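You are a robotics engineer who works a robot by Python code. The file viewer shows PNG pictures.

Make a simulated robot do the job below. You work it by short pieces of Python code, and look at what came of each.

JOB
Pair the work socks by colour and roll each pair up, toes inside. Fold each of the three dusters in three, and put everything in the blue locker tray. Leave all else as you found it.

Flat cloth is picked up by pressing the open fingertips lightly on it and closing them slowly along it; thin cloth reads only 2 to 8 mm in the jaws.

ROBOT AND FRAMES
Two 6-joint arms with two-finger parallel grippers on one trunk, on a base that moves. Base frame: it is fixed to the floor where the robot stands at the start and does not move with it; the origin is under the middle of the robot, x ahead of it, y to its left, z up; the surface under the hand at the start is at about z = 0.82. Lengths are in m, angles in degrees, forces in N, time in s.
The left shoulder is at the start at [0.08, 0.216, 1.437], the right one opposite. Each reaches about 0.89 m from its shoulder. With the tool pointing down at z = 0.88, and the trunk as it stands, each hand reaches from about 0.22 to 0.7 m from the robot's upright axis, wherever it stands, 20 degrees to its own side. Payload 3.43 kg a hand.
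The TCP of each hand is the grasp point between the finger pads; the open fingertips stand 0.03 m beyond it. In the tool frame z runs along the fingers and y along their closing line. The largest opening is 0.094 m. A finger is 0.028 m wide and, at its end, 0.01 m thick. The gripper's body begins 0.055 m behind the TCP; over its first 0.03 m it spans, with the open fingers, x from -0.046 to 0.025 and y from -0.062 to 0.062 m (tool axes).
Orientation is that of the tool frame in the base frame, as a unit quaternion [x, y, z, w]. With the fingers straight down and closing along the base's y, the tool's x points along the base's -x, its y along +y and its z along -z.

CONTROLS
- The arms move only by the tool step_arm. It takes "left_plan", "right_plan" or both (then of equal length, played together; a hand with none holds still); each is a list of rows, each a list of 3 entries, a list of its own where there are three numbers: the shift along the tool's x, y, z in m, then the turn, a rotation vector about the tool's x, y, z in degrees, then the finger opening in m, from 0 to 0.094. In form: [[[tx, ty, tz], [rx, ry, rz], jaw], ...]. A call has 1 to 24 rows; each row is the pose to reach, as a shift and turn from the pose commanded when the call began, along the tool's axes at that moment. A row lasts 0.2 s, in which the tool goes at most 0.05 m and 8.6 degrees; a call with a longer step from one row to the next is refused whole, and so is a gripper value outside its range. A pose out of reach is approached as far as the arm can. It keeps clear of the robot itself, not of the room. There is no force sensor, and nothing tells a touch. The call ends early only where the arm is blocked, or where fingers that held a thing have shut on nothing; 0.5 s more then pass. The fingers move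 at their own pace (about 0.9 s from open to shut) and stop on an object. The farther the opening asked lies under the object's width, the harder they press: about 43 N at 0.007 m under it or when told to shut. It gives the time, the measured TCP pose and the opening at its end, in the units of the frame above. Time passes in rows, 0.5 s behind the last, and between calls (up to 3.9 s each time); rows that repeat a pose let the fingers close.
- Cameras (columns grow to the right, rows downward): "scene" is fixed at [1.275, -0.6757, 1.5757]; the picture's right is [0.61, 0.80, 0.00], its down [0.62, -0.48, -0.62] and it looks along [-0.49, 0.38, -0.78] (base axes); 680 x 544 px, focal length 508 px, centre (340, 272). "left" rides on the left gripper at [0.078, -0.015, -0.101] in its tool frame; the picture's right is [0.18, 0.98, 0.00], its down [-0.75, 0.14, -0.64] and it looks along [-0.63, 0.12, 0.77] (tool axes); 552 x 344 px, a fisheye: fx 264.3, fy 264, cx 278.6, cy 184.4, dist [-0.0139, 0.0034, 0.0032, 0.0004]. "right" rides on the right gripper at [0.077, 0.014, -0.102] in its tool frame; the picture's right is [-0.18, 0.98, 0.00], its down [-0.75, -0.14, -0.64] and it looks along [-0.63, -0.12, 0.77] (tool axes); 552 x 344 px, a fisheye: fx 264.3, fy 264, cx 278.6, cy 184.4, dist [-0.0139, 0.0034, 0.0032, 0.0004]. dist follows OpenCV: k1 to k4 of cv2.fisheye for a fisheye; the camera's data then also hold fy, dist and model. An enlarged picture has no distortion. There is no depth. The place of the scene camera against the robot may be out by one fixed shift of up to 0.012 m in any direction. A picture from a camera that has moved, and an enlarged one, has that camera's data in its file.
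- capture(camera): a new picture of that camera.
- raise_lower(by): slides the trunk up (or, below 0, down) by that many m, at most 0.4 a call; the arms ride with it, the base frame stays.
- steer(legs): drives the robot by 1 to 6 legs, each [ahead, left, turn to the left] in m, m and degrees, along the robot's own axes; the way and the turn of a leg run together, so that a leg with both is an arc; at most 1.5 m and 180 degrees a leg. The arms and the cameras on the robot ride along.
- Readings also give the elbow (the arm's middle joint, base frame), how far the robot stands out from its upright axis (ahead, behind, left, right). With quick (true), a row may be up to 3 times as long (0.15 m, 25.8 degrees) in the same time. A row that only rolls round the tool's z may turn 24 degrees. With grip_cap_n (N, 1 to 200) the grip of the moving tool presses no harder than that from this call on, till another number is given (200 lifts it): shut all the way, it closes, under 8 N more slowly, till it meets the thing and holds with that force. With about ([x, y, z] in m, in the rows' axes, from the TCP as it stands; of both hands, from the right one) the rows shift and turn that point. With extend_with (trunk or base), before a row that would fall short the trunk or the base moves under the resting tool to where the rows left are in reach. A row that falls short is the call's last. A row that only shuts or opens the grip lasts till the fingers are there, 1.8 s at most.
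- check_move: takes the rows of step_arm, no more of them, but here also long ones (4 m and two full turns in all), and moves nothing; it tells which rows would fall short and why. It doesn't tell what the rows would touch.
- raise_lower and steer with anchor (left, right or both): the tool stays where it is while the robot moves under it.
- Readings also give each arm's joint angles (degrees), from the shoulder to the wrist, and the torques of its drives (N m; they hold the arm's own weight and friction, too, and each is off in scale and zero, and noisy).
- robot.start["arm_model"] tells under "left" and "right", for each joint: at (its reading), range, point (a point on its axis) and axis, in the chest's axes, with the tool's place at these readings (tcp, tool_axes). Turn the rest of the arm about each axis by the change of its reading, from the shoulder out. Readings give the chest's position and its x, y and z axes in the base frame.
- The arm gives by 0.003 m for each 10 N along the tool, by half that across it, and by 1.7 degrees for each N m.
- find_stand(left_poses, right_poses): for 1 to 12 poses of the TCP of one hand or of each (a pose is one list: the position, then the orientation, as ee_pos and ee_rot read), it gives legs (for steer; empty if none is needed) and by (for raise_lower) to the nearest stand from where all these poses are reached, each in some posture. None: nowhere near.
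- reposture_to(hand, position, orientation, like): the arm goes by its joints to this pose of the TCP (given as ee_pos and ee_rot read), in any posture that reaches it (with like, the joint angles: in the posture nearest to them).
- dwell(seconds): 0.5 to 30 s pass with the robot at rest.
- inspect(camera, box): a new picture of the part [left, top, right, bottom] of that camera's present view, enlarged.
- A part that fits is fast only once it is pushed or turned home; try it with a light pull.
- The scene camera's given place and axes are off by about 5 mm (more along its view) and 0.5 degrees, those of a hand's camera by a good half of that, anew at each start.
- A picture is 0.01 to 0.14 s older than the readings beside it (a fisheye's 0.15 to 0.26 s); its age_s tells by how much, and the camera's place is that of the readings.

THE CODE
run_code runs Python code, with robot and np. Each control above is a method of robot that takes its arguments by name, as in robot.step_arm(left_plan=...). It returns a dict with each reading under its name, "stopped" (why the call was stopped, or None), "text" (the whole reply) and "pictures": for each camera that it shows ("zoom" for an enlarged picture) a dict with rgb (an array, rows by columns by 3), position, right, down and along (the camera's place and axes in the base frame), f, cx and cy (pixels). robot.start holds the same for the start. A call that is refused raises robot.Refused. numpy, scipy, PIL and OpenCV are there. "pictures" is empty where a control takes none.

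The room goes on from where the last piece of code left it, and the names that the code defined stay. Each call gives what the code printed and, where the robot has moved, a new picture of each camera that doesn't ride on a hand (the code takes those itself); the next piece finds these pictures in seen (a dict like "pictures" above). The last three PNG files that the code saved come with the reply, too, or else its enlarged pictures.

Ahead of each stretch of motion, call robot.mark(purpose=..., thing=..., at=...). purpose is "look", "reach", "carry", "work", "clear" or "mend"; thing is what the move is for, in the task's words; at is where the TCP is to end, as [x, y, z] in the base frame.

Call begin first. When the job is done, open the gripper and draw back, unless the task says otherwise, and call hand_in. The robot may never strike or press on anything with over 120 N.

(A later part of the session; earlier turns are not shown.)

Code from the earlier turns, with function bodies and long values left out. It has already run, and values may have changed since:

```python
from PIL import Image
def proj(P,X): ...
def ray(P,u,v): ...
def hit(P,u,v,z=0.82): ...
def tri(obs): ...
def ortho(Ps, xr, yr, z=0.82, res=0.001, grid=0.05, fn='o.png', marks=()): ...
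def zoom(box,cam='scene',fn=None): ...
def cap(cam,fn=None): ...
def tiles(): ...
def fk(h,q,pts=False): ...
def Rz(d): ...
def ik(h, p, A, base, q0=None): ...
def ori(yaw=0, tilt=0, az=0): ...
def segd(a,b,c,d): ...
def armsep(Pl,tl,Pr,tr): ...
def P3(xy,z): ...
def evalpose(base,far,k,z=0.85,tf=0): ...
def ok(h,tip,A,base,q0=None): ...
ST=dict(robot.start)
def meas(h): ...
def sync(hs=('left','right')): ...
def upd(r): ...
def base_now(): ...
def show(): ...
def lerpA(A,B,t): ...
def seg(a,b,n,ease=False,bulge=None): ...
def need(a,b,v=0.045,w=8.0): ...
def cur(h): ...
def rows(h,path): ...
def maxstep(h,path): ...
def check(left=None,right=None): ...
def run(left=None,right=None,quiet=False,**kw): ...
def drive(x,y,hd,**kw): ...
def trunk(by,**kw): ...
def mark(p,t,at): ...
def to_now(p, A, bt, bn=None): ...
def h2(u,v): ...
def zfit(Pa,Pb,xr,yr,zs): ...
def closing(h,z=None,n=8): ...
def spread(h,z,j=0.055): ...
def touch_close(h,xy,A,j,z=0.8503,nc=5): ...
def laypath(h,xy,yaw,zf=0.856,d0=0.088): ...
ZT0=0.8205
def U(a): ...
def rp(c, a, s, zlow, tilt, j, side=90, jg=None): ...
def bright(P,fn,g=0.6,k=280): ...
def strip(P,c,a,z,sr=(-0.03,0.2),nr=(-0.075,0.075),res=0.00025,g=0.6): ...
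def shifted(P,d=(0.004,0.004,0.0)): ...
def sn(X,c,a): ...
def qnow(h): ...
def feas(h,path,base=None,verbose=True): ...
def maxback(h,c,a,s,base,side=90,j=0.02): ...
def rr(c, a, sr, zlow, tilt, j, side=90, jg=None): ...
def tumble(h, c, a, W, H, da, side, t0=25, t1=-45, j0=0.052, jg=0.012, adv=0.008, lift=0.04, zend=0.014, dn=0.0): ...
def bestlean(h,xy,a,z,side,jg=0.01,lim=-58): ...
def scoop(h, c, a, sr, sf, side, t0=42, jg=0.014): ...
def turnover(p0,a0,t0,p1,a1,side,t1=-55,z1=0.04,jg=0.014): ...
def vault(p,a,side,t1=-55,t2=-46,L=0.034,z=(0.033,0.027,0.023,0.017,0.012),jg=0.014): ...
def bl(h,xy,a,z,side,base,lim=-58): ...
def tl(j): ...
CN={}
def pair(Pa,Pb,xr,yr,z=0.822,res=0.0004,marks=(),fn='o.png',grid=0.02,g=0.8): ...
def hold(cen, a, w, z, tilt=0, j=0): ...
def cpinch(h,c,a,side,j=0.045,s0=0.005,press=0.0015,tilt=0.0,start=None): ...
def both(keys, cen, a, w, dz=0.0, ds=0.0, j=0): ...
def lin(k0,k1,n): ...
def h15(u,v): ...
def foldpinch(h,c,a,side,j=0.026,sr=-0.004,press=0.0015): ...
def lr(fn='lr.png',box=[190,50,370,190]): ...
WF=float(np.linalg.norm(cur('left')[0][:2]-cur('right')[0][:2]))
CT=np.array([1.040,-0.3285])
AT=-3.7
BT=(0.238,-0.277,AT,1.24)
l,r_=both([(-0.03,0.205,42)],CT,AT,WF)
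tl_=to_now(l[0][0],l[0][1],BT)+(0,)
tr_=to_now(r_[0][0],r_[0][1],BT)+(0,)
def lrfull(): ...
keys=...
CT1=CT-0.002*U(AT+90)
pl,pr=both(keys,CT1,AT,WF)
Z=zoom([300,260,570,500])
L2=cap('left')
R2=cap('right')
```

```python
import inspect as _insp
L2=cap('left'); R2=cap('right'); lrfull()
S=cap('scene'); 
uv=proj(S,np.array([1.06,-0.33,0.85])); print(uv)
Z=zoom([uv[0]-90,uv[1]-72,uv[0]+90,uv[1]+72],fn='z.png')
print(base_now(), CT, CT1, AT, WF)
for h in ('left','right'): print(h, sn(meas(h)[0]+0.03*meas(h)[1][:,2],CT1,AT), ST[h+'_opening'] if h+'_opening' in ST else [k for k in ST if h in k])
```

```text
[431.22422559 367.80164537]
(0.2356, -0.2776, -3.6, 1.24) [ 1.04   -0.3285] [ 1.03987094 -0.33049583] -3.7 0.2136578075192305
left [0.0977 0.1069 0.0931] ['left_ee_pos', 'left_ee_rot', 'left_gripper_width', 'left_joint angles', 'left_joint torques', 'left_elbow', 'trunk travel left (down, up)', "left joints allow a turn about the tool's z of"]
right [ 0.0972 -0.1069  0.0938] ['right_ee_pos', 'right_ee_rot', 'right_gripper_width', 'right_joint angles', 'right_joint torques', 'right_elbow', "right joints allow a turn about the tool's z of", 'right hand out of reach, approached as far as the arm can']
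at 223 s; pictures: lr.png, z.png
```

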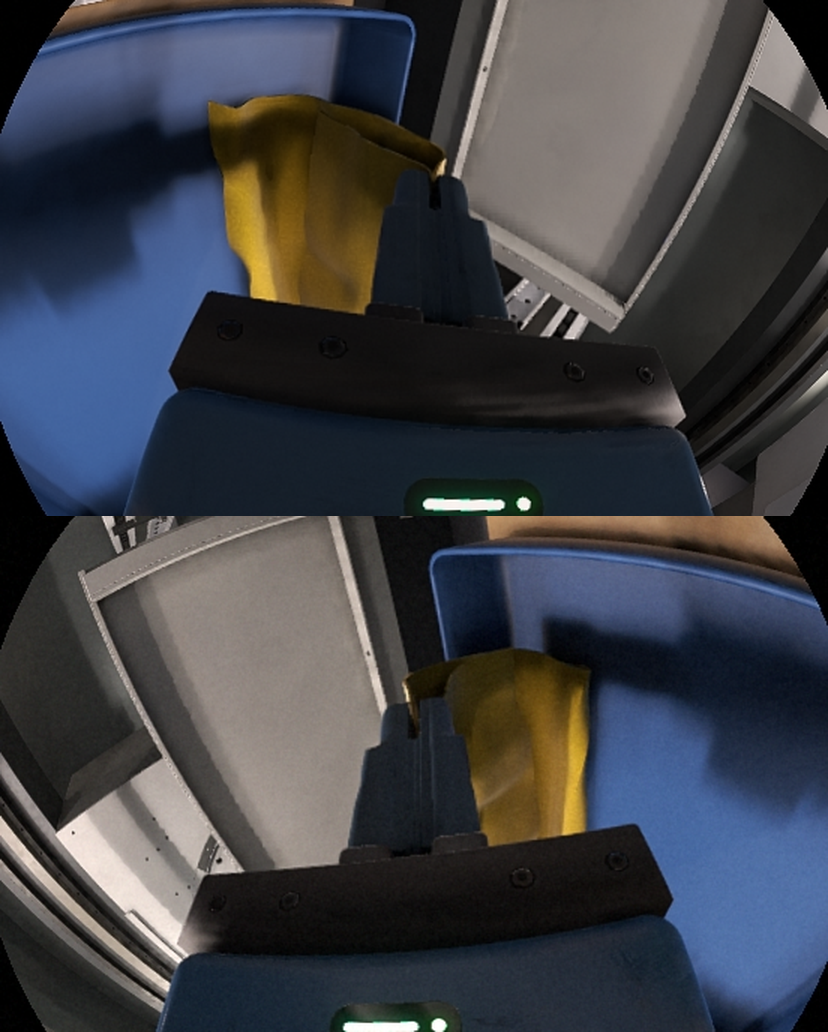

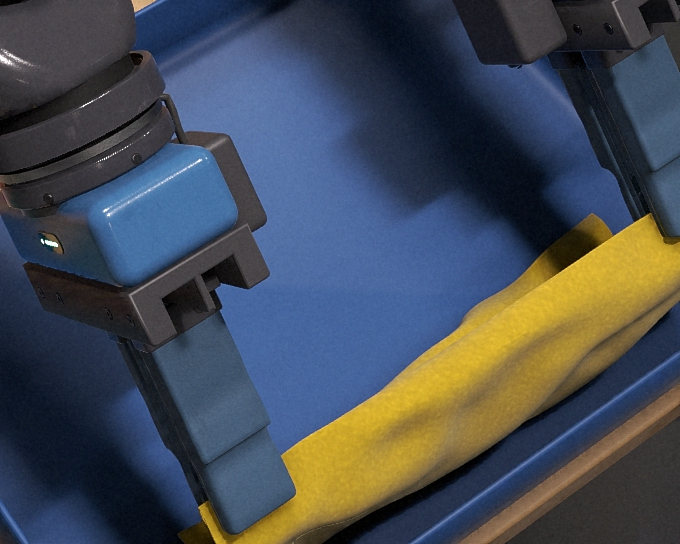

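```python
Zs=shifted(Z)
for nm,obs in (('L',[(L2,*h15(208,102)),(Zs,595,213)]),('R',[(R2,*h15(590,154)),(Zs,178,537)])):
    X,e=tri(obs); print(nm,sn(X,CT1,AT),np.round(e,4), [sn(hit(o[0],o[1],o[2],ZT0+0.005),CT1,AT) for o in obs])
for uv in [(222,170),(228,240),(250,295)]: print('L edge',sn(hit(L2,*h15(*uv),ZT0+0.005),CT1,AT))
for uv in [(587,220),(586,280),(585,315)]: print('R edge',sn(hit(R2,*h15(*uv),ZT0+0.005),CT1,AT))
# side profile: intersect with plane n=+-0.122
def onplane(P,u,v,c,a,n):
    d=ray(P,u,v); nn=np.r_[U(a+90),0]; t=(n-(P['position'][:2]-c)@U(a+90))/(d@nn); return sn(P['position']+t*d,c,a)
for uv in [(208,102),(235,106),(250,97),(300,95),(340,105),(400,128),(443,150),(320,111),(360,135)]: print('Lp',uv,onplane(L2,*h15(*uv),CT1,AT,0.121))
for uv in [(590,154),(550,143),(515,132),(460,143),(405,165)]: print('Rp',uv,onplane(R2,*h15(*uv),CT1,AT,-0.121))
bright(L2,'a.png'); bright(R2,'b.png')
```

```text
L [0.0547 0.1335 0.0021] [0.0011 0.0011] [array([0.0544, 0.135 , 0.005 ]), array([0.0547, 0.131 , 0.005 ])]
R [ 0.0701 -0.1108  0.0119] [0.0022 0.0022] [array([ 0.0737, -0.1051,  0.005 ]), array([ 0.069 , -0.1111,  0.005 ])]
L edge [0.06   0.1003 0.005 ]
L edge [0.0597 0.0598 0.005 ]
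L edge [0.0693 0.0145 0.005 ]
R edge [ 0.074  -0.0665  0.005 ]
R edge [ 0.0712 -0.0252  0.005 ]
R edge [0.0686 0.0034 0.005 ]
Lp (208, 102) [ 0.0747  0.121  -0.0423]
Lp (235, 106) [ 0.0827  0.121  -0.0238]
Lp (250, 97) [ 0.0982  0.121  -0.0348]
Lp (300, 95) [ 0.1245  0.121  -0.0216]
Lp (340, 105) [0.1313 0.121  0.0068]
Lp (400, 128) [0.1328 0.121  0.0499]
Lp (443, 150) [0.1294 0.121  0.0786]
Lp (320, 111) [0.1143 0.121  0.0106]
Lp (360, 135) [0.1075 0.121  0.0481]
Rp (590, 154) [ 0.056  -0.121   0.0373]
Rp (550, 143) [ 0.0752 -0.121   0.0373]
Rp (515, 132) [ 0.096  -0.121   0.0349]
Rp (460, 143) [ 0.1088 -0.121   0.0575]
Rp (405, 165) [ 0.1127 -0.121   0.0853]
at 223 s; pictures: a.png, b.png
```

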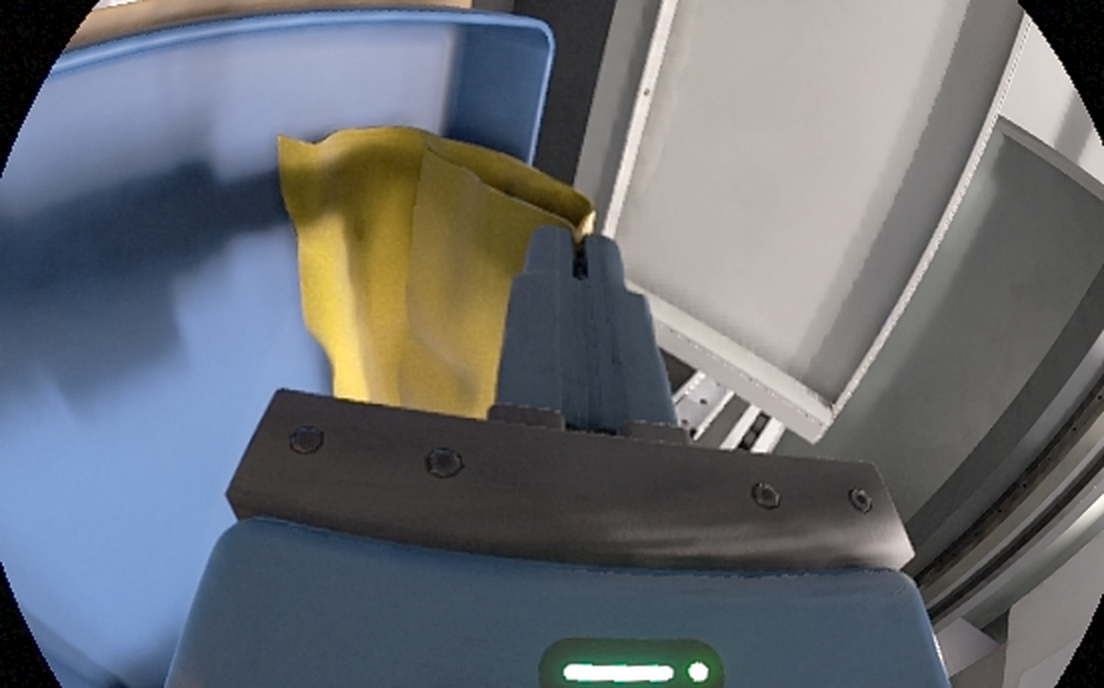

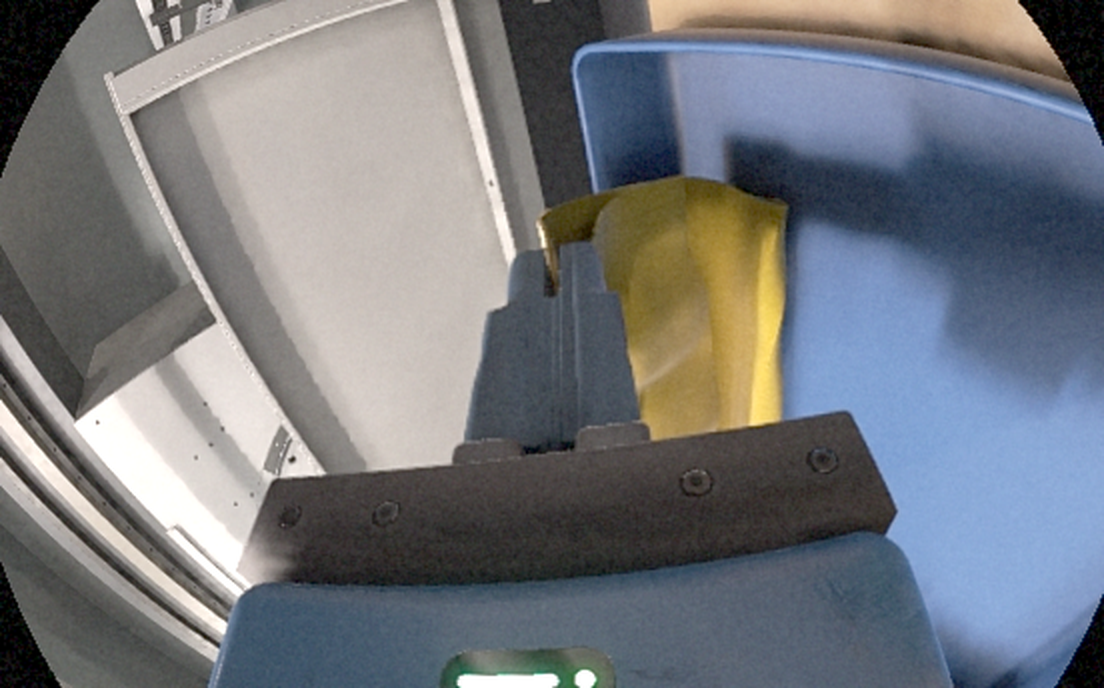

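```python
CT2=CT1-0.003*U(AT+90)
keys=[(0.085,0.105,50),(0.063,0.132,48),(0.036,0.156,46),(0.005,0.172,44),(-0.025,0.178,43),(-0.04,0.172,42),(-0.036,0.16,42),(-0.02,0.147,43),(-0.003,0.136,44),(0.015,0.125,45),(0.033,0.113,46),(0.05,0.101,47),(0.067,0.089,48),(0.082,0.078,49)]
pl,pr=both(keys,CT2,AT,WF,ds=0.004)
print(feas('left',pl),feas('right',pr),maxstep([cur('left')]+pl) if False else '')
mark('mend','yellow duster',pr[-1][0])
ok=run(pl,pr)
L2=cap('left'); R2=cap('right'); lrfull()
Z=zoom([340,296,530,448],fn='z.png')
```

```text
True True 
left [ 1.1077 -0.231   0.9258] err [-0.1 -0.2 -1.1] ang 0.4 jaw 0.0022 q [-10.2, 57.0, 0.0, 37.5, -10.4, -46.8, -76.3] tq [0.28, 22.96, 0.08, 7.34, -0.21, 0.93, -0.14]
right [ 1.0902 -0.4433  0.9263] err [ 0.2  0.5 -0.6] ang 0.3 jaw 0.0025 q [-9.4, 54.6, 0.0, 42.1, -9.6, -48.4, -77.1] tq [0.15, 17.8, 0.16, 10.65, -0.35, 1.09, 0.0]
t 226.2 base (0.2355, -0.2776, -3.6, 1.24) stopped None
at 226 s; pictures: scene, lr.png, z.png
```

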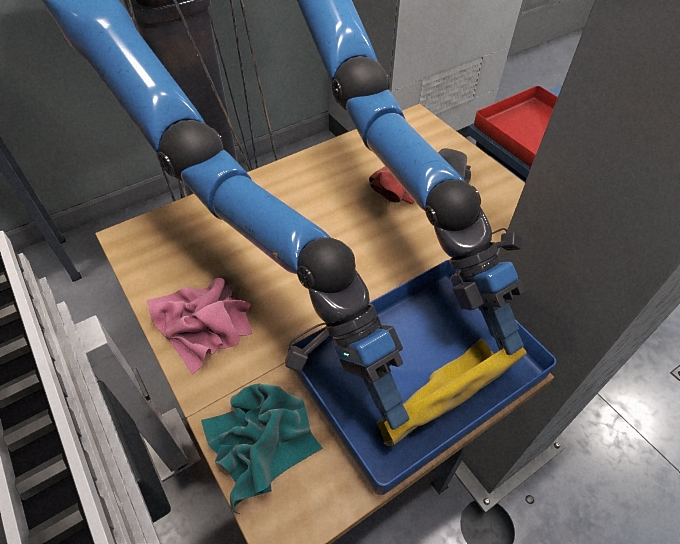

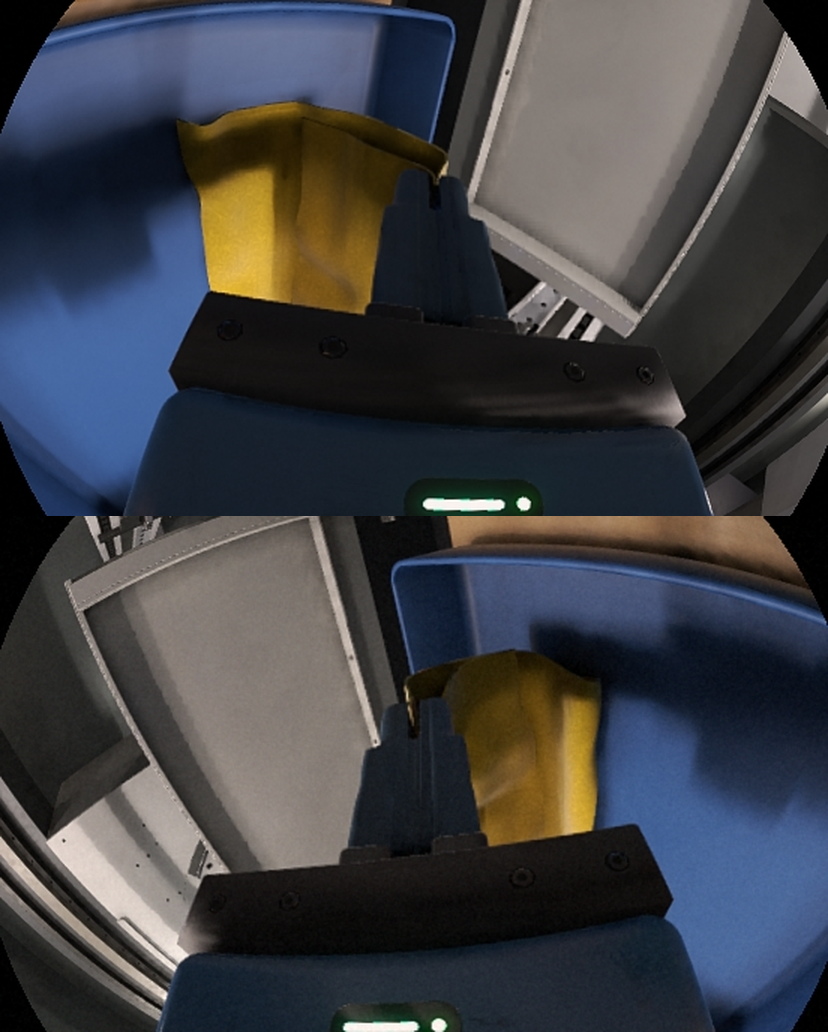

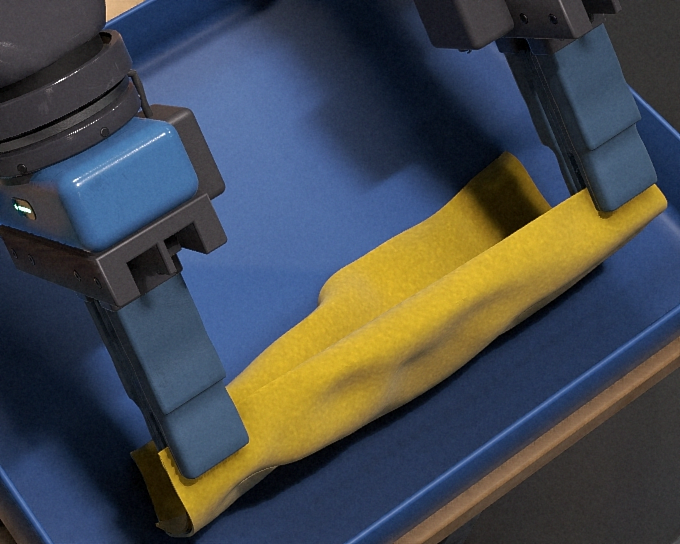

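```python
Zs=shifted(Z)
for nm,obs in (('L',[(L2,*h15(177,121)),(Zs,507,151)]),('R',[(R2,*h15(601,163)),(Zs,131,453)])):
    X,e=tri(obs); print(nm,sn(X,CT2,AT),np.round(e,4), [sn(hit(o[0],o[1],o[2],ZT0+0.005),CT2,AT) for o in obs])
for uv in [(200,200),(205,260)]: print('L edge',sn(hit(L2,*h15(*uv),ZT0+0.005),CT2,AT))
for uv in [(597,230),(597,280),(593,312)]: print('R edge',sn(hit(R2,*h15(*uv),ZT0+0.005),CT2,AT))
for uv in [(440,208),(380,247),(330,277),(318,305),(260,352)]: print('S edge',sn(hit(Zs,*uv,ZT0+0.005),CT2,AT))
for uv in [(305,102),(303,119),(350,112),(443,150)]: print('Lp',uv,onplane(L2,*h15(*uv),CT2,AT,0.13))
bright(L2,'a.png'); bright(R2,'b.png')
```

```text
L [0.0205 0.1304 0.0027] [0.0013 0.0013] [array([0.0209, 0.1318, 0.005 ]), array([0.0202, 0.1283, 0.005 ])]
R [ 0.0423 -0.1093  0.0105] [0.0014 0.0014] [array([ 0.0447, -0.105 ,  0.005 ]), array([ 0.0412, -0.1092,  0.005 ])]
L edge [0.0279 0.0921 0.005 ]
L edge [0.0255 0.0584 0.005 ]
R edge [ 0.0445 -0.0675  0.005 ]
R edge [ 0.0411 -0.0354  0.005 ]
R edge [ 0.0405 -0.0101  0.005 ]
S edge [0.0256 0.0808 0.005 ]
S edge [0.0255 0.044  0.005 ]
S edge [0.0245 0.015  0.005 ]
S edge [0.0322 0.0016 0.005 ]
S edge [ 0.0355 -0.0344  0.005 ]
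Lp (305, 102) [0.0817 0.13   0.0104]
Lp (303, 119) [0.0666 0.13   0.0314]
Lp (350, 112) [0.0907 0.13   0.0329]
Lp (443, 150) [0.0948 0.13   0.0829]
at 226 s; pictures: a.png, b.png
```

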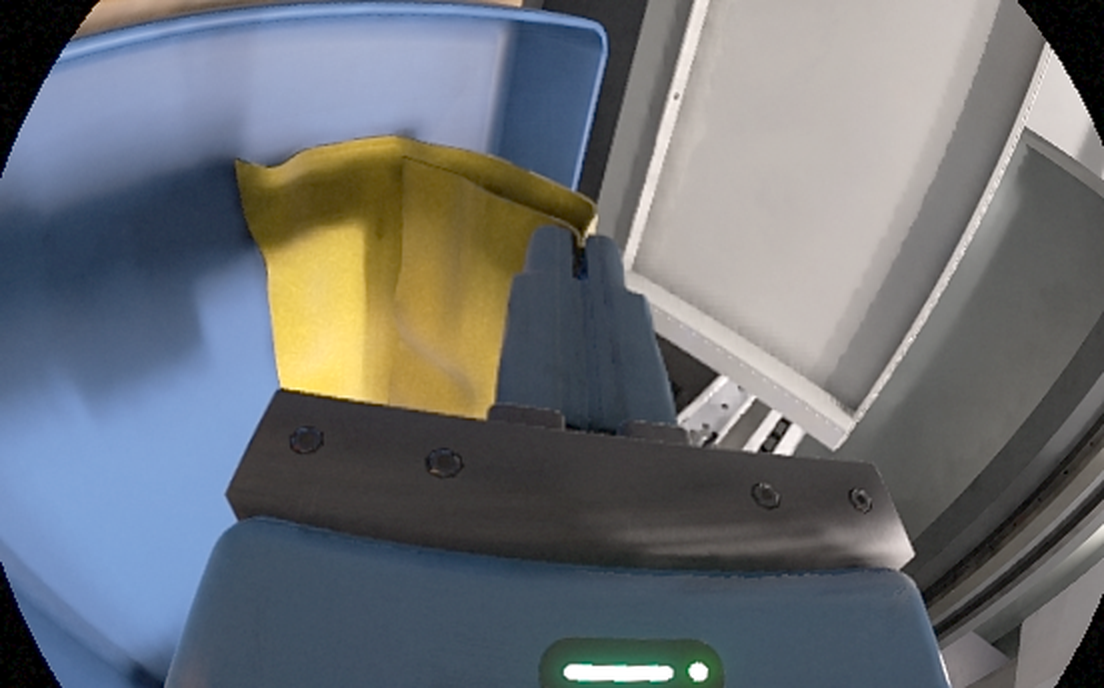

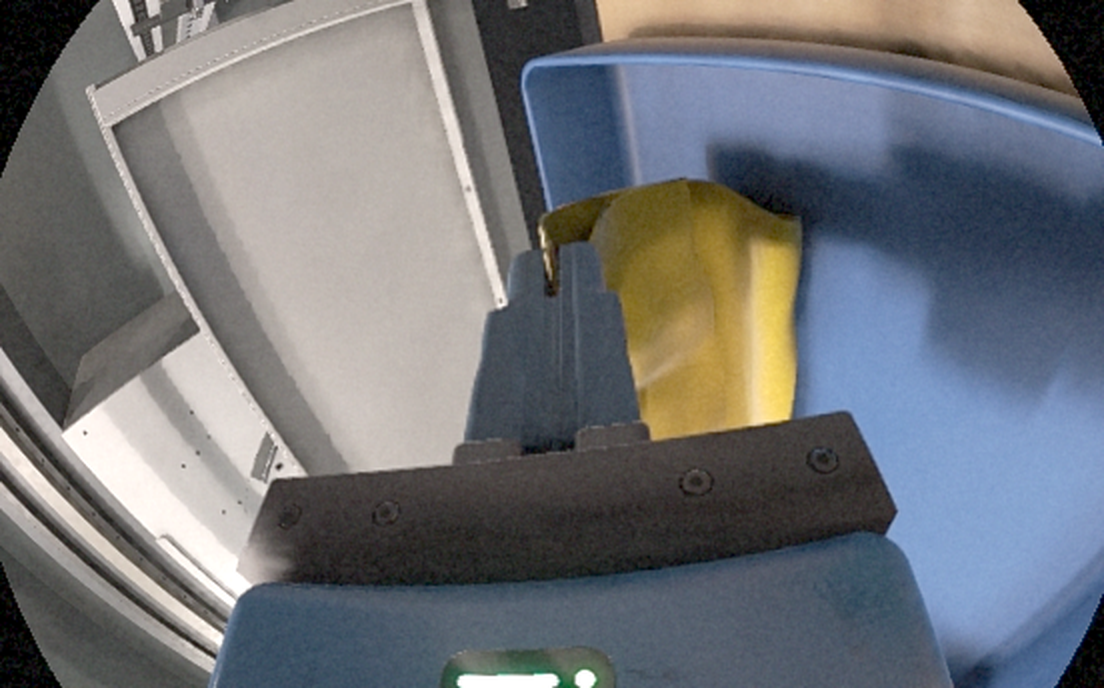

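```python
def both2(keys,cen,a,w):
    # keys: (s,z,tilt,jaw,ds,dn)
    pl=[];pr=[]
    for s,z,t,jj,ds,dn in keys:
        l,r=both([(s,z,t,jj)],cen+dn*U(a+90),a,w,ds=ds); pl+=l; pr+=r
    return pl,pr
keys=[(0.081,0.068,48,0,0.001,0.001),(0.073,0.057,47,0,-0.003,0.003),(0.063,0.046,46,0,-0.006,0.005),(0.054,0.035,45,0,-0.009,0.006),(0.047,0.024,43,0,-0.012,0.007),(0.043,0.014,42,0,-0.013,0.007)]
pl,pr=both2(keys,CT2,AT,WF)
print(feas('left',pl),feas('right',pr))
mark('work','yellow duster',pr[-1][0])
ok=run(pl,pr)
L2=cap('left'); R2=cap('right'); lrfull()
Z=zoom([340,296,530,448],fn='z.png')
```

```text
True True
left [ 1.0634 -0.2212  0.8634] err [-0.  -0.2 -1.1] ang 0.2 jaw 0.0022 q [-10.0, 48.2, 0.0, 46.8, -7.9, -53.7, -77.9] tq [0.64, 21.87, 0.0, 6.73, -0.23, 0.91, -0.22]
right [ 1.0631 -0.4346  0.8635] err [ 0.5  0.4 -1. ] ang 0.3 jaw 0.0025 q [-10.2, 52.2, 0.0, 38.8, -9.1, -49.6, -76.2] tq [0.11, 18.04, 0.17, 10.08, -0.3, 0.99, 0.01]
t 228.4 base (0.2356, -0.2776, -3.6, 1.24) stopped None
at 228 s; pictures: scene, lr.png, z.png
```

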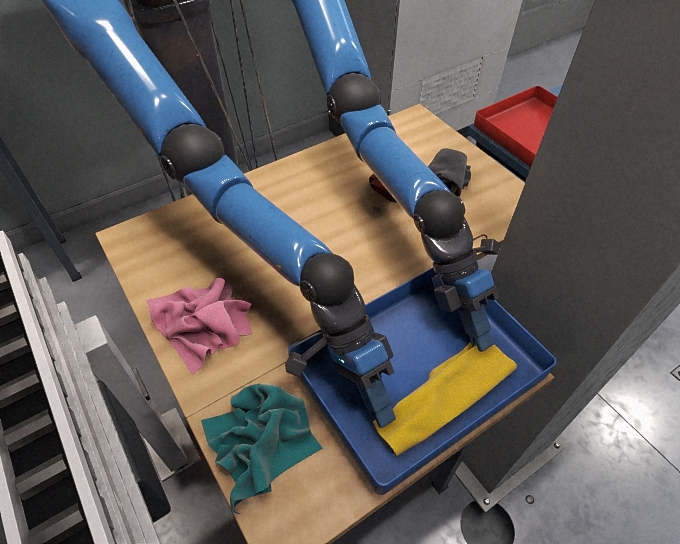

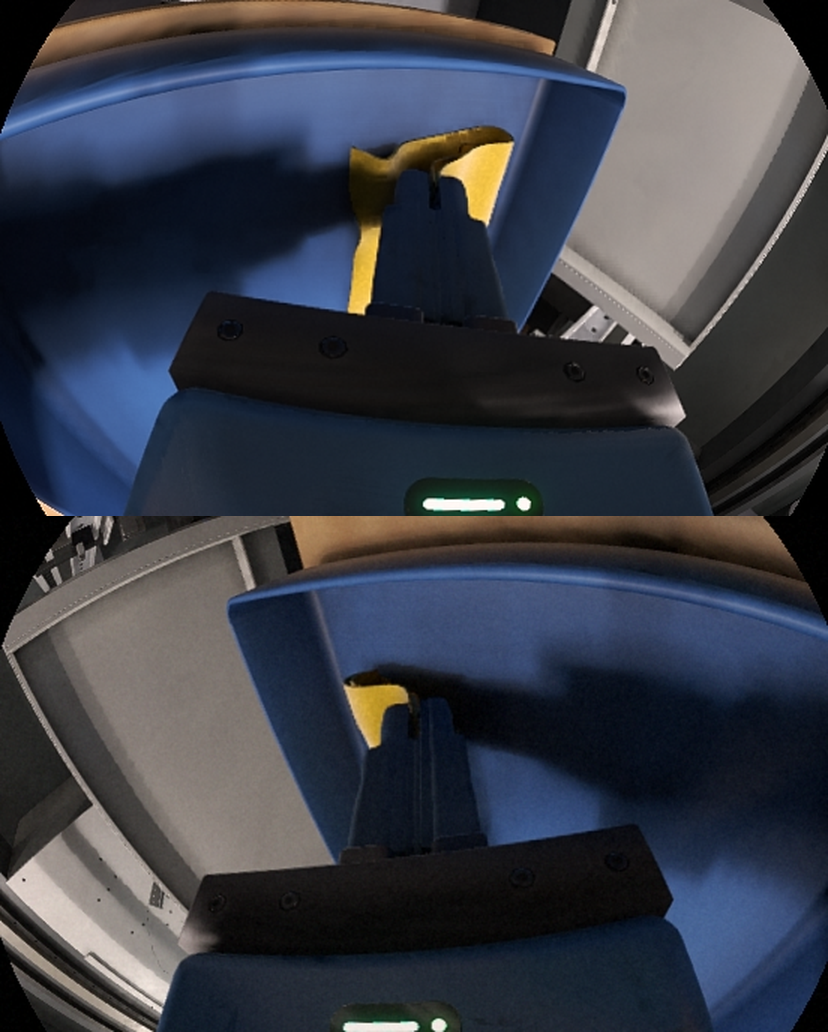

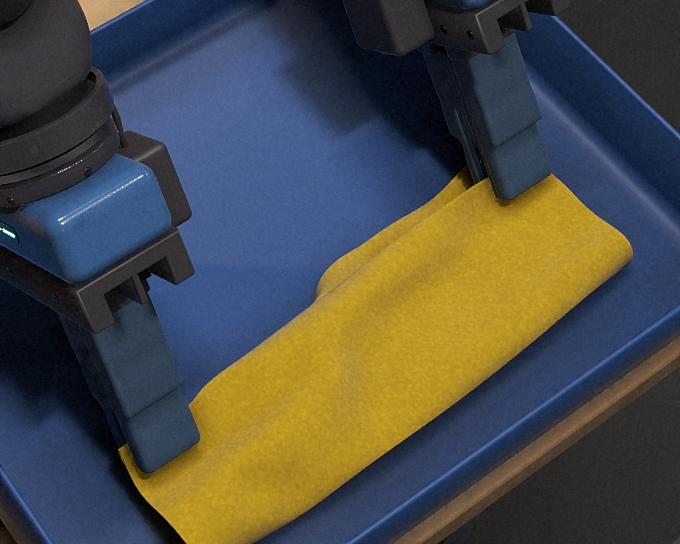

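```python
Zs=shifted(Z)
print('Lcorner',sn(hit(L2,*h15(351,147),ZT0+0.005),CT2,AT), 'apex',sn(hit(L2,*h15(514,137),ZT0+0.012),CT2,AT))
print('R apex',sn(hit(R2,*h15(344,164),ZT0+0.012),CT2,AT))
for uv in [(440,196),(380,237),(330,267),(316,300),(210,383)]: print('S edge',sn(hit(Zs,*uv,ZT0+0.006),CT2,AT))
for uv in [(632,252),(500,345),(400,420),(300,505)]: print('S apex',sn(hit(Zs,*uv,ZT0+0.01),CT2,AT))
for uv in [(486,179),(400,238),(300,315),(118,447)]: print('S fold1',sn(hit(Zs,*uv,ZT0+0.025),CT2,AT))
Za=zoom([200,70,370,180],'left','a.png'); Zb=zoom([190,70,360,180],'right','b.png')
bright(Za,'a.png'); bright(Zb,'b.png')
```

```text
Lcorner [0.0129 0.1381 0.005 ] apex [0.102  0.1362 0.012 ]
R apex [ 0.1045 -0.1094  0.012 ]
S edge [0.0212 0.0845 0.006 ]
S edge [0.0219 0.0469 0.006 ]
S edge [0.021  0.0178 0.006 ]
S edge [0.0301 0.002  0.006 ]
S edge [ 0.0351 -0.0621  0.006 ]
S apex [0.0926 0.1356 0.01  ]
S apex [0.0929 0.0538 0.01  ]
S apex [ 0.0947 -0.0059  0.01  ]
S apex [ 0.0997 -0.0652  0.01  ]
S fold1 [0.0323 0.0979 0.025 ]
S fold1 [0.0333 0.0447 0.025 ]
S fold1 [ 0.0376 -0.0167  0.025 ]
S fold1 [ 0.042  -0.1178  0.025 ]
at 228 s; pictures: a.png, b.png
```

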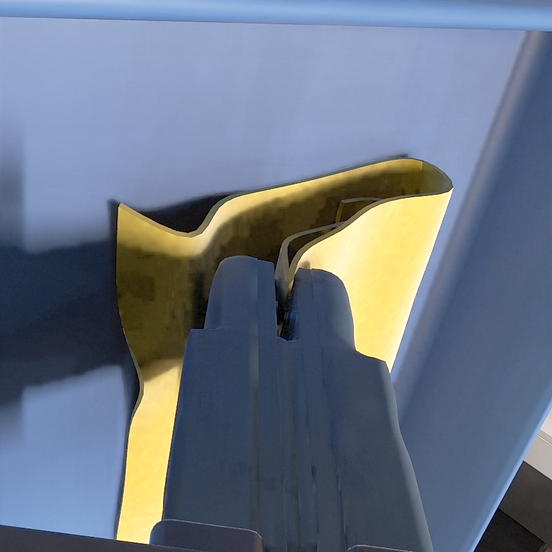

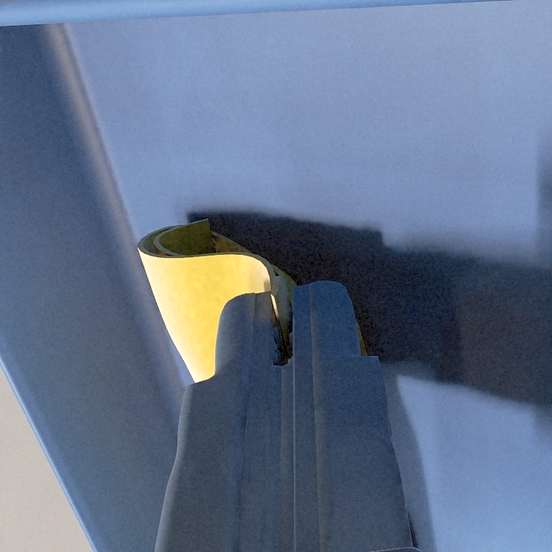

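```python
keys=[(0.037,0.012,43,0,-0.02,0.008),(0.036,0.011,43,0.016,-0.02,0.008),(0.026,0.013,44,0.018,-0.02,0.008),(0.012,0.018,45,0.018,-0.018,0.008),(-0.004,0.032,45,0.018,-0.014,0.008),(-0.02,0.062,44,0.02,-0.008,0.006),(-0.035,0.095,42,0.022,0,0.004)]
pl,pr=both2(keys,CT2,AT,WF)
print(feas('left',pl),feas('right',pr))
mark('clear','yellow duster',pr[-1][0])
ok=run(pl,pr)
L2=cap('left'); R2=cap('right'); lrfull()
Z=zoom([345,310,545,470],fn='z.png')
```

```text
True True
left [ 0.9919 -0.2196  0.9515] err [ 0.  -0.3 -0.3] ang 0.1 jaw 0.0223 q [-11.6, 37.7, 0.0, 82.5, -7.7, -78.7, -80.0] tq [0.26, 18.96, -0.02, 6.31, -0.22, 0.95, -0.19]
right [ 0.9787 -0.432   0.9514] err [ 0.6  0.6 -0.4] ang 0.1 jaw 0.0223 q [-11.5, 37.7, 0.0, 82.4, -8.0, -78.8, -79.7] tq [0.02, 15.49, 0.2, 9.13, -0.3, 1.01, 0.02]
t 230.6 base (0.2356, -0.2776, -3.6, 1.24) stopped None
at 231 s; pictures: scene, lr.png, z.png
```

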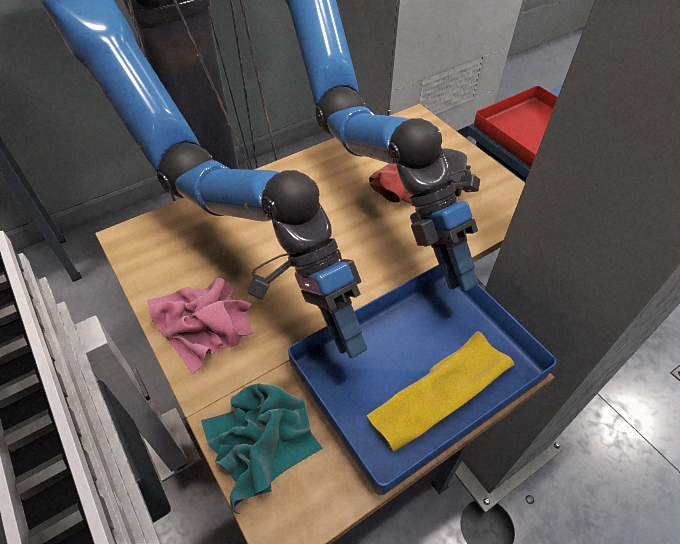

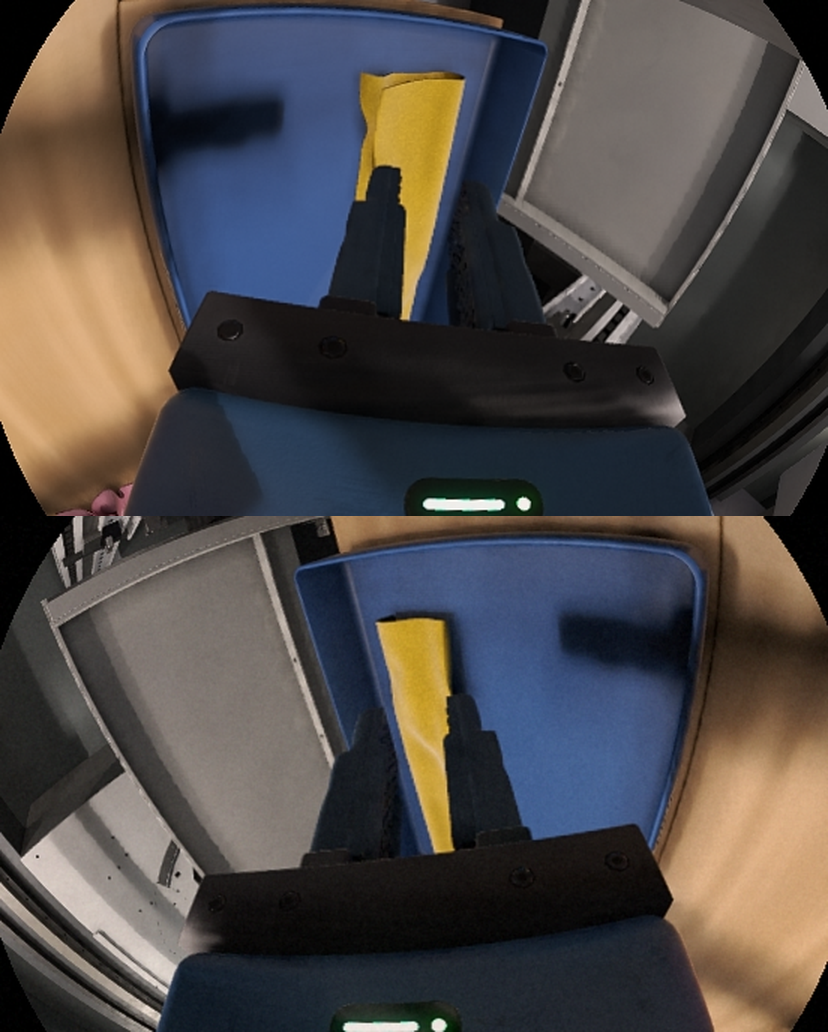

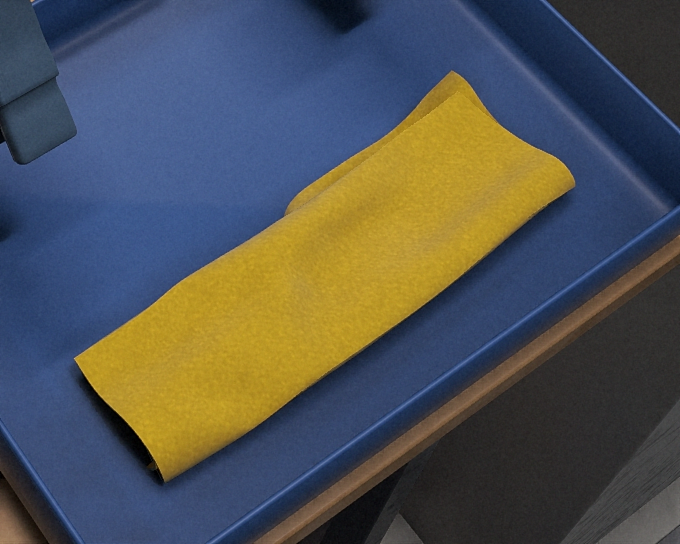

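```python
Zs=shifted(Z)
for nm,obs in (('Lfree',[(L2,*h15(360,72)),(Zs,454,70)]),('Lf1',[(L2,*h15(381,90)),(Zs,461,88)]),('Lapex',[(L2,*h15(465,77)),(Zs,575,182)]),('Rf1',[(R2,*h15(443,103)),(Zs,75,358)]),('Rapex',[(R2,*h15(376,107)),(Zs,164,481)])):
    X,e=tri(obs); print(nm,sn(X,CT2,AT),np.round(e,4))
Image.fromarray(strip(Zs,CT2,AT,ZT0+0.012,(-0.03,0.14),(-0.15,0.16),res=0.0004,g=1)).save('a.png')
ZP=zoom([135,265,270,385],fn='b.png'); ZG=zoom([185,375,335,515],fn='c.png')
print(CN)
```

```text
Lfree [0.006  0.138  0.0018] [0.0019 0.0019]
Lf1 [0.0181 0.1283 0.0097] [0.0013 0.0013]
Lapex [0.0883 0.1373 0.0125] [0.0027 0.0027]
Rf1 [ 0.0265 -0.1159  0.0144] [0.0012 0.0012]
Rapex [ 0.0916 -0.1129  0.0131] [0.0039 0.0039]
{'Y': [array([ 0.45322911, -0.59036753]), array([ 0.48346015, -0.47116569]), array([ 0.59757885, -0.48946635]), array([ 0.62015727, -0.61388819])], 'P': [array([ 0.64405001, -0.62908393]), array([ 0.69707266, -0.48904093]), array([ 0.82087242, -0.51307677]), array([ 0.82868392, -0.63181311])], 'G': [array([ 0.90574781, -0.65599225]), array([ 0.93336852, -0.52893881]), array([ 1.05569622, -0.53290876]), array([ 1.05862774, -0.6765763 ])]}
at 231 s; pictures: a.png, b.png, c.png
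```

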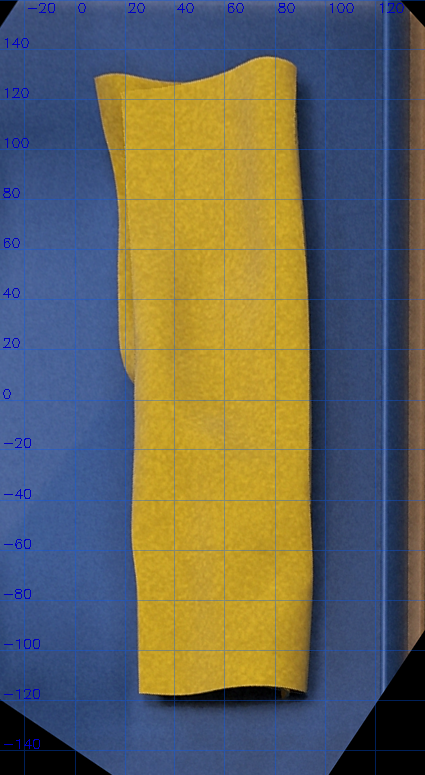

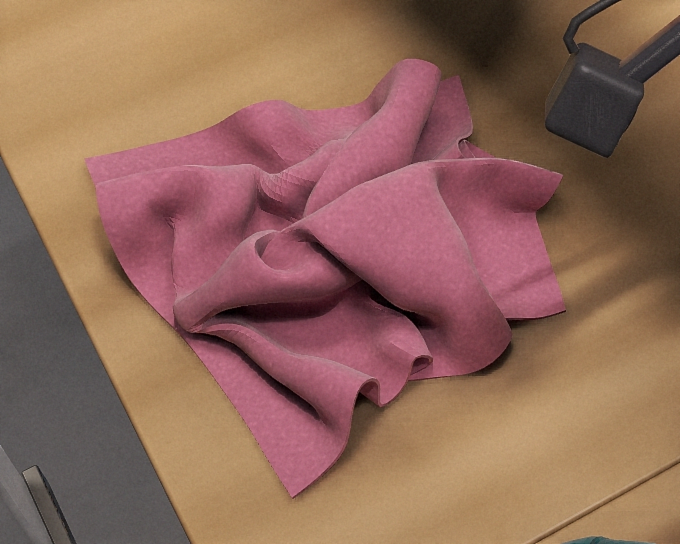

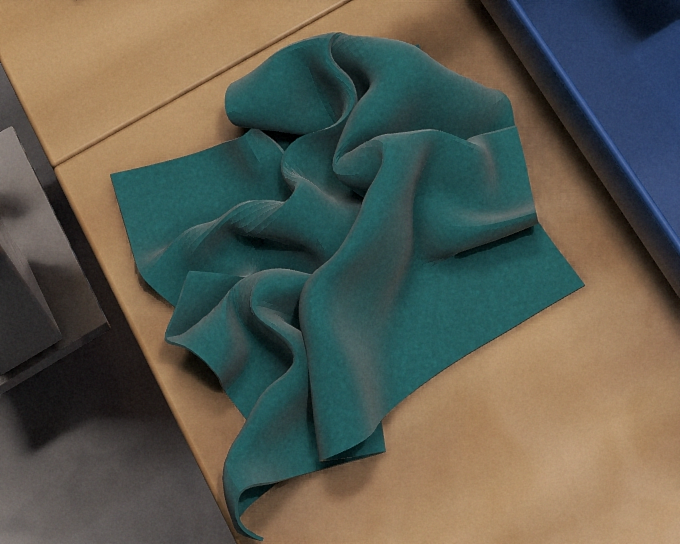

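```python
ZPs=shifted(ZP)
ortho(ZPs,(0.62,0.86),(-0.68,-0.44),z=ZT0+0.003,res=0.0003,grid=0.02,fn='a.png')
for nm,uv in dict(A=(85,158),B=(458,75),C=(565,311),Cl=(535,212),Cf=(510,320),D=(293,497),Dr=(185,335),Df=(345,445)).items(): print(nm,hit(ZPs,*uv,ZT0+0.003).round(4))
print({k:v for k,v in ST.items() if 'stand' in k or 'trunk' in k or 'elbow' in k})
```

```text
A [ 0.6441 -0.629   0.8235]
B [ 0.6978 -0.4898  0.8235]
C [ 0.8215 -0.5135  0.8235]
Cl [ 0.7755 -0.4994  0.8235]
Cf [ 0.8123 -0.5322  0.8235]
D [ 0.8292 -0.6317  0.8235]
Dr [ 0.7437 -0.6331  0.8235]
Df [ 0.8218 -0.607   0.8235]
{'left_elbow': [0.572, -0.134, 0.976], 'right_elbow': [0.551, -0.464, 0.976], 'trunk travel left (down, up)': [-0.572, 0.268], 'stands out': [0.79, 0.41, 0.38, 0.36]}
at 231 s; pictures: a.png
```

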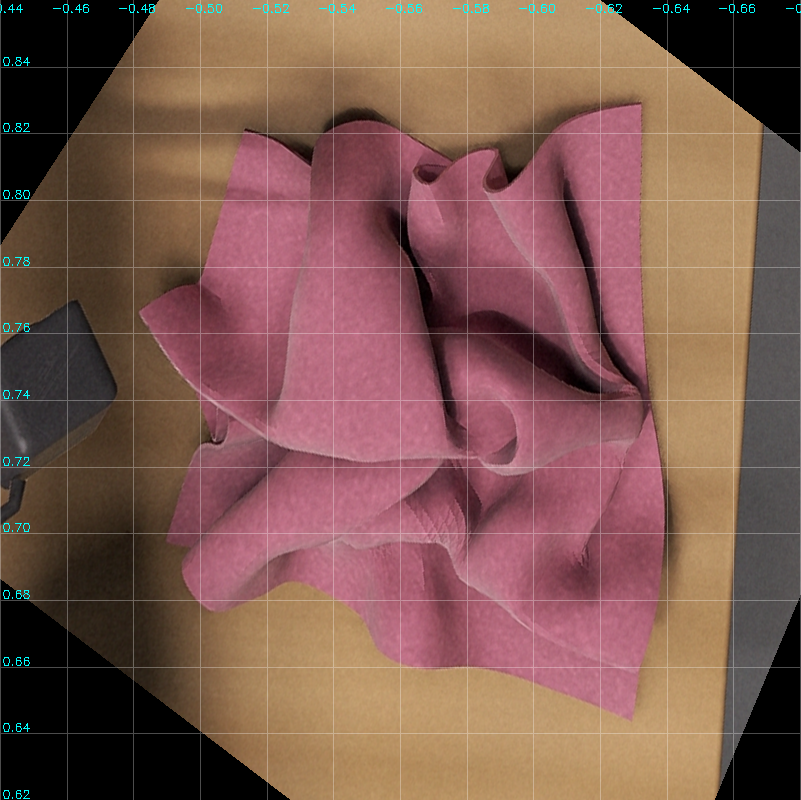

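```python
cC=np.array([0.8215,-0.5135])+0.009*U(163+90); cD=np.array([0.8292,-0.6317])+0.009*U(181-90)
print(cC,cD)
def tst(base,poses):
    out=[]
    for nm,h,ps in poses:
        q,e,P=ik(h,ps[0],ps[1],base,np.array([0,30,70,0,-90,-80.]))
        out.append('%s %s el%.0f wr%.0f'%(nm,'ok' if e<0.001 else 'NO%.3f'%e,q[2],q[4]))
    return ' | '.join(out)
print(qnow('left'),qnow('right'))
CDn=np.array([0.76,-0.345])
poses=[('C','left',rp(cC,163,0.027,0,0,0.045,90)),('D','right',rp(cD,181,0.027,0,0,0.045,-90))]
for k,nm in (((0,0.222,24),'hang'),((-0.088,0.135,10),'back'),((0.031,0.007,-20),'end'),((0.031,0.007,0),'end0')):
    l,r=both([k],CDn,-4,0.21); poses+=[(nm+'L','left',l[0])]
for k,nm in (((0.0,0.075,49),'trayF'),((-0.035,0.012,42),'trayE')):
    l,r=both([k],CT,AT,0.21); poses+=[(nm+'L','left',l[0]),(nm+'R','right',r[0])]
for b in [(0.2356,-0.2776,-3.6),(0.23,-0.35,-4),(0.23,-0.39,-4)]:
    for z in (1.28,1.32,1.36,1.40):
        print(b,z,tst(b+(z,),poses))
```

```text
[ 0.81886865 -0.52210674] [ 0.82904293 -0.62270137]
[-11.6  37.7  82.5  -7.7 -78.7 -80. ] [-11.5  37.7  82.4  -8.  -78.8 -79.7]
(0.2356, -0.2776, -3.6) 1.28 C NO0.002 el25 wr-84 | D ok el82 wr-110 | hangL NO0.052 el129 wr-115 | backL NO0.063 el134 wr-115 | endL NO0.023 el54 wr-115 | end0L ok el87 wr-113 | trayFL ok el69 wr-57 | trayFR ok el69 wr-57 | trayEL ok el68 wr-59 | trayER ok el68 wr-59
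(0.2356, -0.2776, -3.6) 1.32 C NO0.012 el25 wr-78 | D ok el77 wr-104 | hangL NO0.033 el127 wr-115 | backL NO0.042 el130 wr-115 | endL ok el55 wr-114 | end0L ok el82 wr-107 | trayFL ok el63 wr-51 | trayFR ok el63 wr-51 | trayEL ok el60 wr-52 | trayER ok el61 wr-52
(0.2356, -0.2776, -3.6) 1.36 C NO0.024 el25 wr-73 | D ok el70 wr-97 | hangL NO0.014 el123 wr-115 | backL NO0.021 el125 wr-115 | endL ok el46 wr-106 | end0L ok el76 wr-100 | trayFL ok el56 wr-44 | trayFR ok el56 wr-44 | trayEL ok el51 wr-44 | trayER ok el51 wr-44
(0.2356, -0.2776, -3.6) 1.4 C NO0.038 el25 wr-67 | D ok el62 wr-90 | hangL ok el120 wr-113 | backL ok el119 wr-115 | endL ok el31 wr-95 | end0L ok el68 wr-93 | trayFL ok el45 wr-35 | trayFR ok el46 wr-35 | trayEL ok el37 wr-34 | trayER ok el38 wr-34
(0.23, -0.35, -4) 1.28 C ok el54 wr-98 | D ok el83 wr-111 | hangL NO0.055 el134 wr-115 | backL NO0.063 el139 wr-115 | endL NO0.035 el57 wr-115 | end0L ok el91 wr-115 | trayFL ok el72 wr-58 | trayFR ok el62 wr-56 | trayEL ok el71 wr-60 | trayER ok el60 wr-58
(0.23, -0.35, -4) 1.32 C ok el46 wr-91 | D ok el78 wr-105 | hangL NO0.035 el131 wr-115 | backL NO0.042 el134 wr-115 | endL NO0.007 el59 wr-115 | end0L ok el86 wr-108 | trayFL ok el67 wr-51 | trayFR ok el55 wr-49 | trayEL ok el64 wr-53 | trayER ok el52 wr-50
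(0.23, -0.35, -4) 1.36 C ok el34 wr-81 | D ok el72 wr-98 | hangL NO0.016 el128 wr-115 | backL NO0.021 el129 wr-115 | endL ok el53 wr-109 | end0L ok el80 wr-101 | trayFL ok el60 wr-44 | trayFR ok el46 wr-42 | trayEL ok el55 wr-45 | trayER ok el40 wr-41
(0.23, -0.35, -4) 1.4 C NO0.009 el25 wr-72 | D ok el64 wr-90 | hangL ok el124 wr-113 | backL ok el123 wr-115 | endL ok el41 wr-100 | end0L ok el73 wr-94 | trayFL ok el50 wr-36 | trayFR ok el32 wr-32 | trayEL ok el43 wr-36 | trayER NO0.005 el25 wr-31
(0.23, -0.39, -4) 1.28 C ok el64 wr-103 | D ok el84 wr-111 | hangL NO0.056 el135 wr-115 | backL NO0.063 el140 wr-115 | endL NO0.040 el59 wr-115 | end0L ok el92 wr-115 | trayFL ok el74 wr-58 | trayFR ok el57 wr-55 | trayEL ok el72 wr-60 | trayER ok el55 wr-57
(0.23, -0.39, -4) 1.32 C ok el57 wr-96 | D ok el79 wr-105 | hangL NO0.036 el133 wr-115 | backL NO0.042 el136 wr-115 | endL NO0.012 el60 wr-115 | end0L ok el88 wr-109 | trayFL ok el68 wr-52 | trayFR ok el50 wr-48 | trayEL ok el65 wr-53 | trayER ok el46 wr-49
(0.23, -0.39, -4) 1.36 C ok el48 wr-88 | D ok el73 wr-98 | hangL NO0.016 el129 wr-115 | backL NO0.021 el130 wr-115 | endL ok el55 wr-111 | end0L ok el82 wr-102 | trayFL ok el61 wr-45 | trayFR ok el40 wr-40 | trayEL ok el57 wr-45 | trayER ok el32 wr-39
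(0.23, -0.39, -4) 1.4 C ok el35 wr-78 | D ok el65 wr-91 | hangL ok el126 wr-114 | backL ok el125 wr-115 | endL ok el45 wr-102 | end0L ok el75 wr-95 | trayFL ok el52 wr-37 | trayFR NO0.004 el25 wr-31 | trayEL ok el45 wr-36 | trayER NO0.014 el25 wr-32
at 231 s; pictures: none, as the robot has not moved
```

```python
BP=(0.228,-0.378,-4,1.385)
hl=rp(cC,163,0.024,0.045,0,0.04,90); hr=rp(cD+np.array([0,-0.028]),181,0.027,0.10,0,0.045,-90)
print(tst(BP,[('C','left',rp(cC,163,0.024,-0.002,0,0.04,90)),('hl','left',hl),('hr','right',hr),('D','right',rp(cD,181,0.027,0,0,0.045,-90))]))
print(hl[0],hr[0],np.linalg.norm((hl[0]-hr[0])[:2]))
bn=base_now()
# where the hands stand after the trunk and base have moved
for h in ('left','right'):
    p,A=to_now(cur(h)[0],cur(h)[1],bn,BP); print(h,p.round(3))
```

```text
C ok el32 wr-78 | hl ok el48 wr-90 | hr ok el82 wr-110 | D ok el67 wr-93
[ 0.79591734 -0.51508982  0.8955    ] [ 0.80204704 -0.65117259  0.9505    ] 0.13622074670777157
left [ 0.985 -0.325  1.097]
right [ 0.969 -0.538  1.097]
at 231 s; pictures: none, as the robot has not moved
```

```python
mark('reach','pink duster',hl[0])
trunk(BP[3]-base_now()[3])
drive(*BP[:3])
hr=rp(cD+np.array([0,-0.012]),181,-0.04,0.11,-14,0.045,-90)
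n=max(need(cur('left'),hl,0.04,7),need(cur('right'),hr,0.04,7))
pl=seg(cur('left'),hl,n,bulge=(0,0.01,0.025)); pr=seg(cur('right'),hr,n,bulge=(0,-0.015,0.01))
print(n,feas('left',pl),feas('right',pr),[round(np.linalg.norm((a[0]-b[0])[:2]),3) for a,b in zip(pl,pr)],hr[0])
if feas('left',pl) and feas('right',pr):
    ok=run(pl,pr)
    L2=cap('left'); R2=cap('right'); lrfull()
```

```text
left [ 0.992  -0.2195  1.0955] err [0. 0. 0.] ang 0.0 jaw 0.0223 q [-11.6, 37.7, 0.0, 82.5, -7.7, -78.7, -80.0] tq [0.41, 19.12, 0.05, 6.14, -0.26, 0.69, -0.28]
right [ 0.979  -0.4322  1.0952] err [0. 0. 0.] ang 0.0 jaw 0.0223 q [-11.5, 37.7, 0.0, 82.4, -8.0, -78.8, -79.7] tq [-0.09, 15.4, 0.06, 9.74, -0.31, 0.85, -0.02]
t 232.9 base (0.2355, -0.2776, -3.6, 1.3846) stopped None
left [ 0.9848 -0.3274  1.097 ] err [0. 0. 0.] ang 0.0 jaw 0.0223 q [-11.6, 37.9, 0.0, 82.4, -7.7, -79.1, -79.9] tq [0.9, 18.61, -0.56, 6.14, -0.28, 0.95, -0.19]
right [ 0.9702 -0.5398  1.0959] err [0. 0. 0.] ang 0.0 jaw 0.0223 q [-11.5, 37.7, 0.0, 82.5, -8.0, -78.8, -79.7] tq [-0.47, 15.0, 0.07, 9.78, -0.22, 1.07, -0.04]
t 234.7 base (0.2283, -0.3824, -3.8, 1.3846) stopped None
9 True True [np.float64(0.212), np.float64(0.209), np.float64(0.204), np.float64(0.197), np.float64(0.188), np.float64(0.177), np.float64(0.164), np.float64(0.15), np.float64(0.136)] [ 0.86178028 -0.63412994  0.96747133]
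left [ 0.7959 -0.5153  0.8951] err [-0.  -0.2 -0.4] ang 0.2 jaw 0.0412 q [-32.3, 41.4, 0.0, 48.5, -0.1, -90.0, -70.8] tq [0.7, 19.57, 0.05, 5.57, -0.05, 0.03, -0.2]
right [ 0.8616 -0.634   0.9681] err [-0.2  0.1  0.6] ang 0.1 jaw 0.0453 q [-0.1, 29.3, 0.0, 82.0, 1.2, -97.2, -94.6] tq [0.67, 13.13, 0.23, 8.84, -0.15, 0.46, -0.04]
t 238.2 base (0.2284, -0.3819, -3.8, 1.3846) stopped None
at 238 s; pictures: scene, lr.png
```

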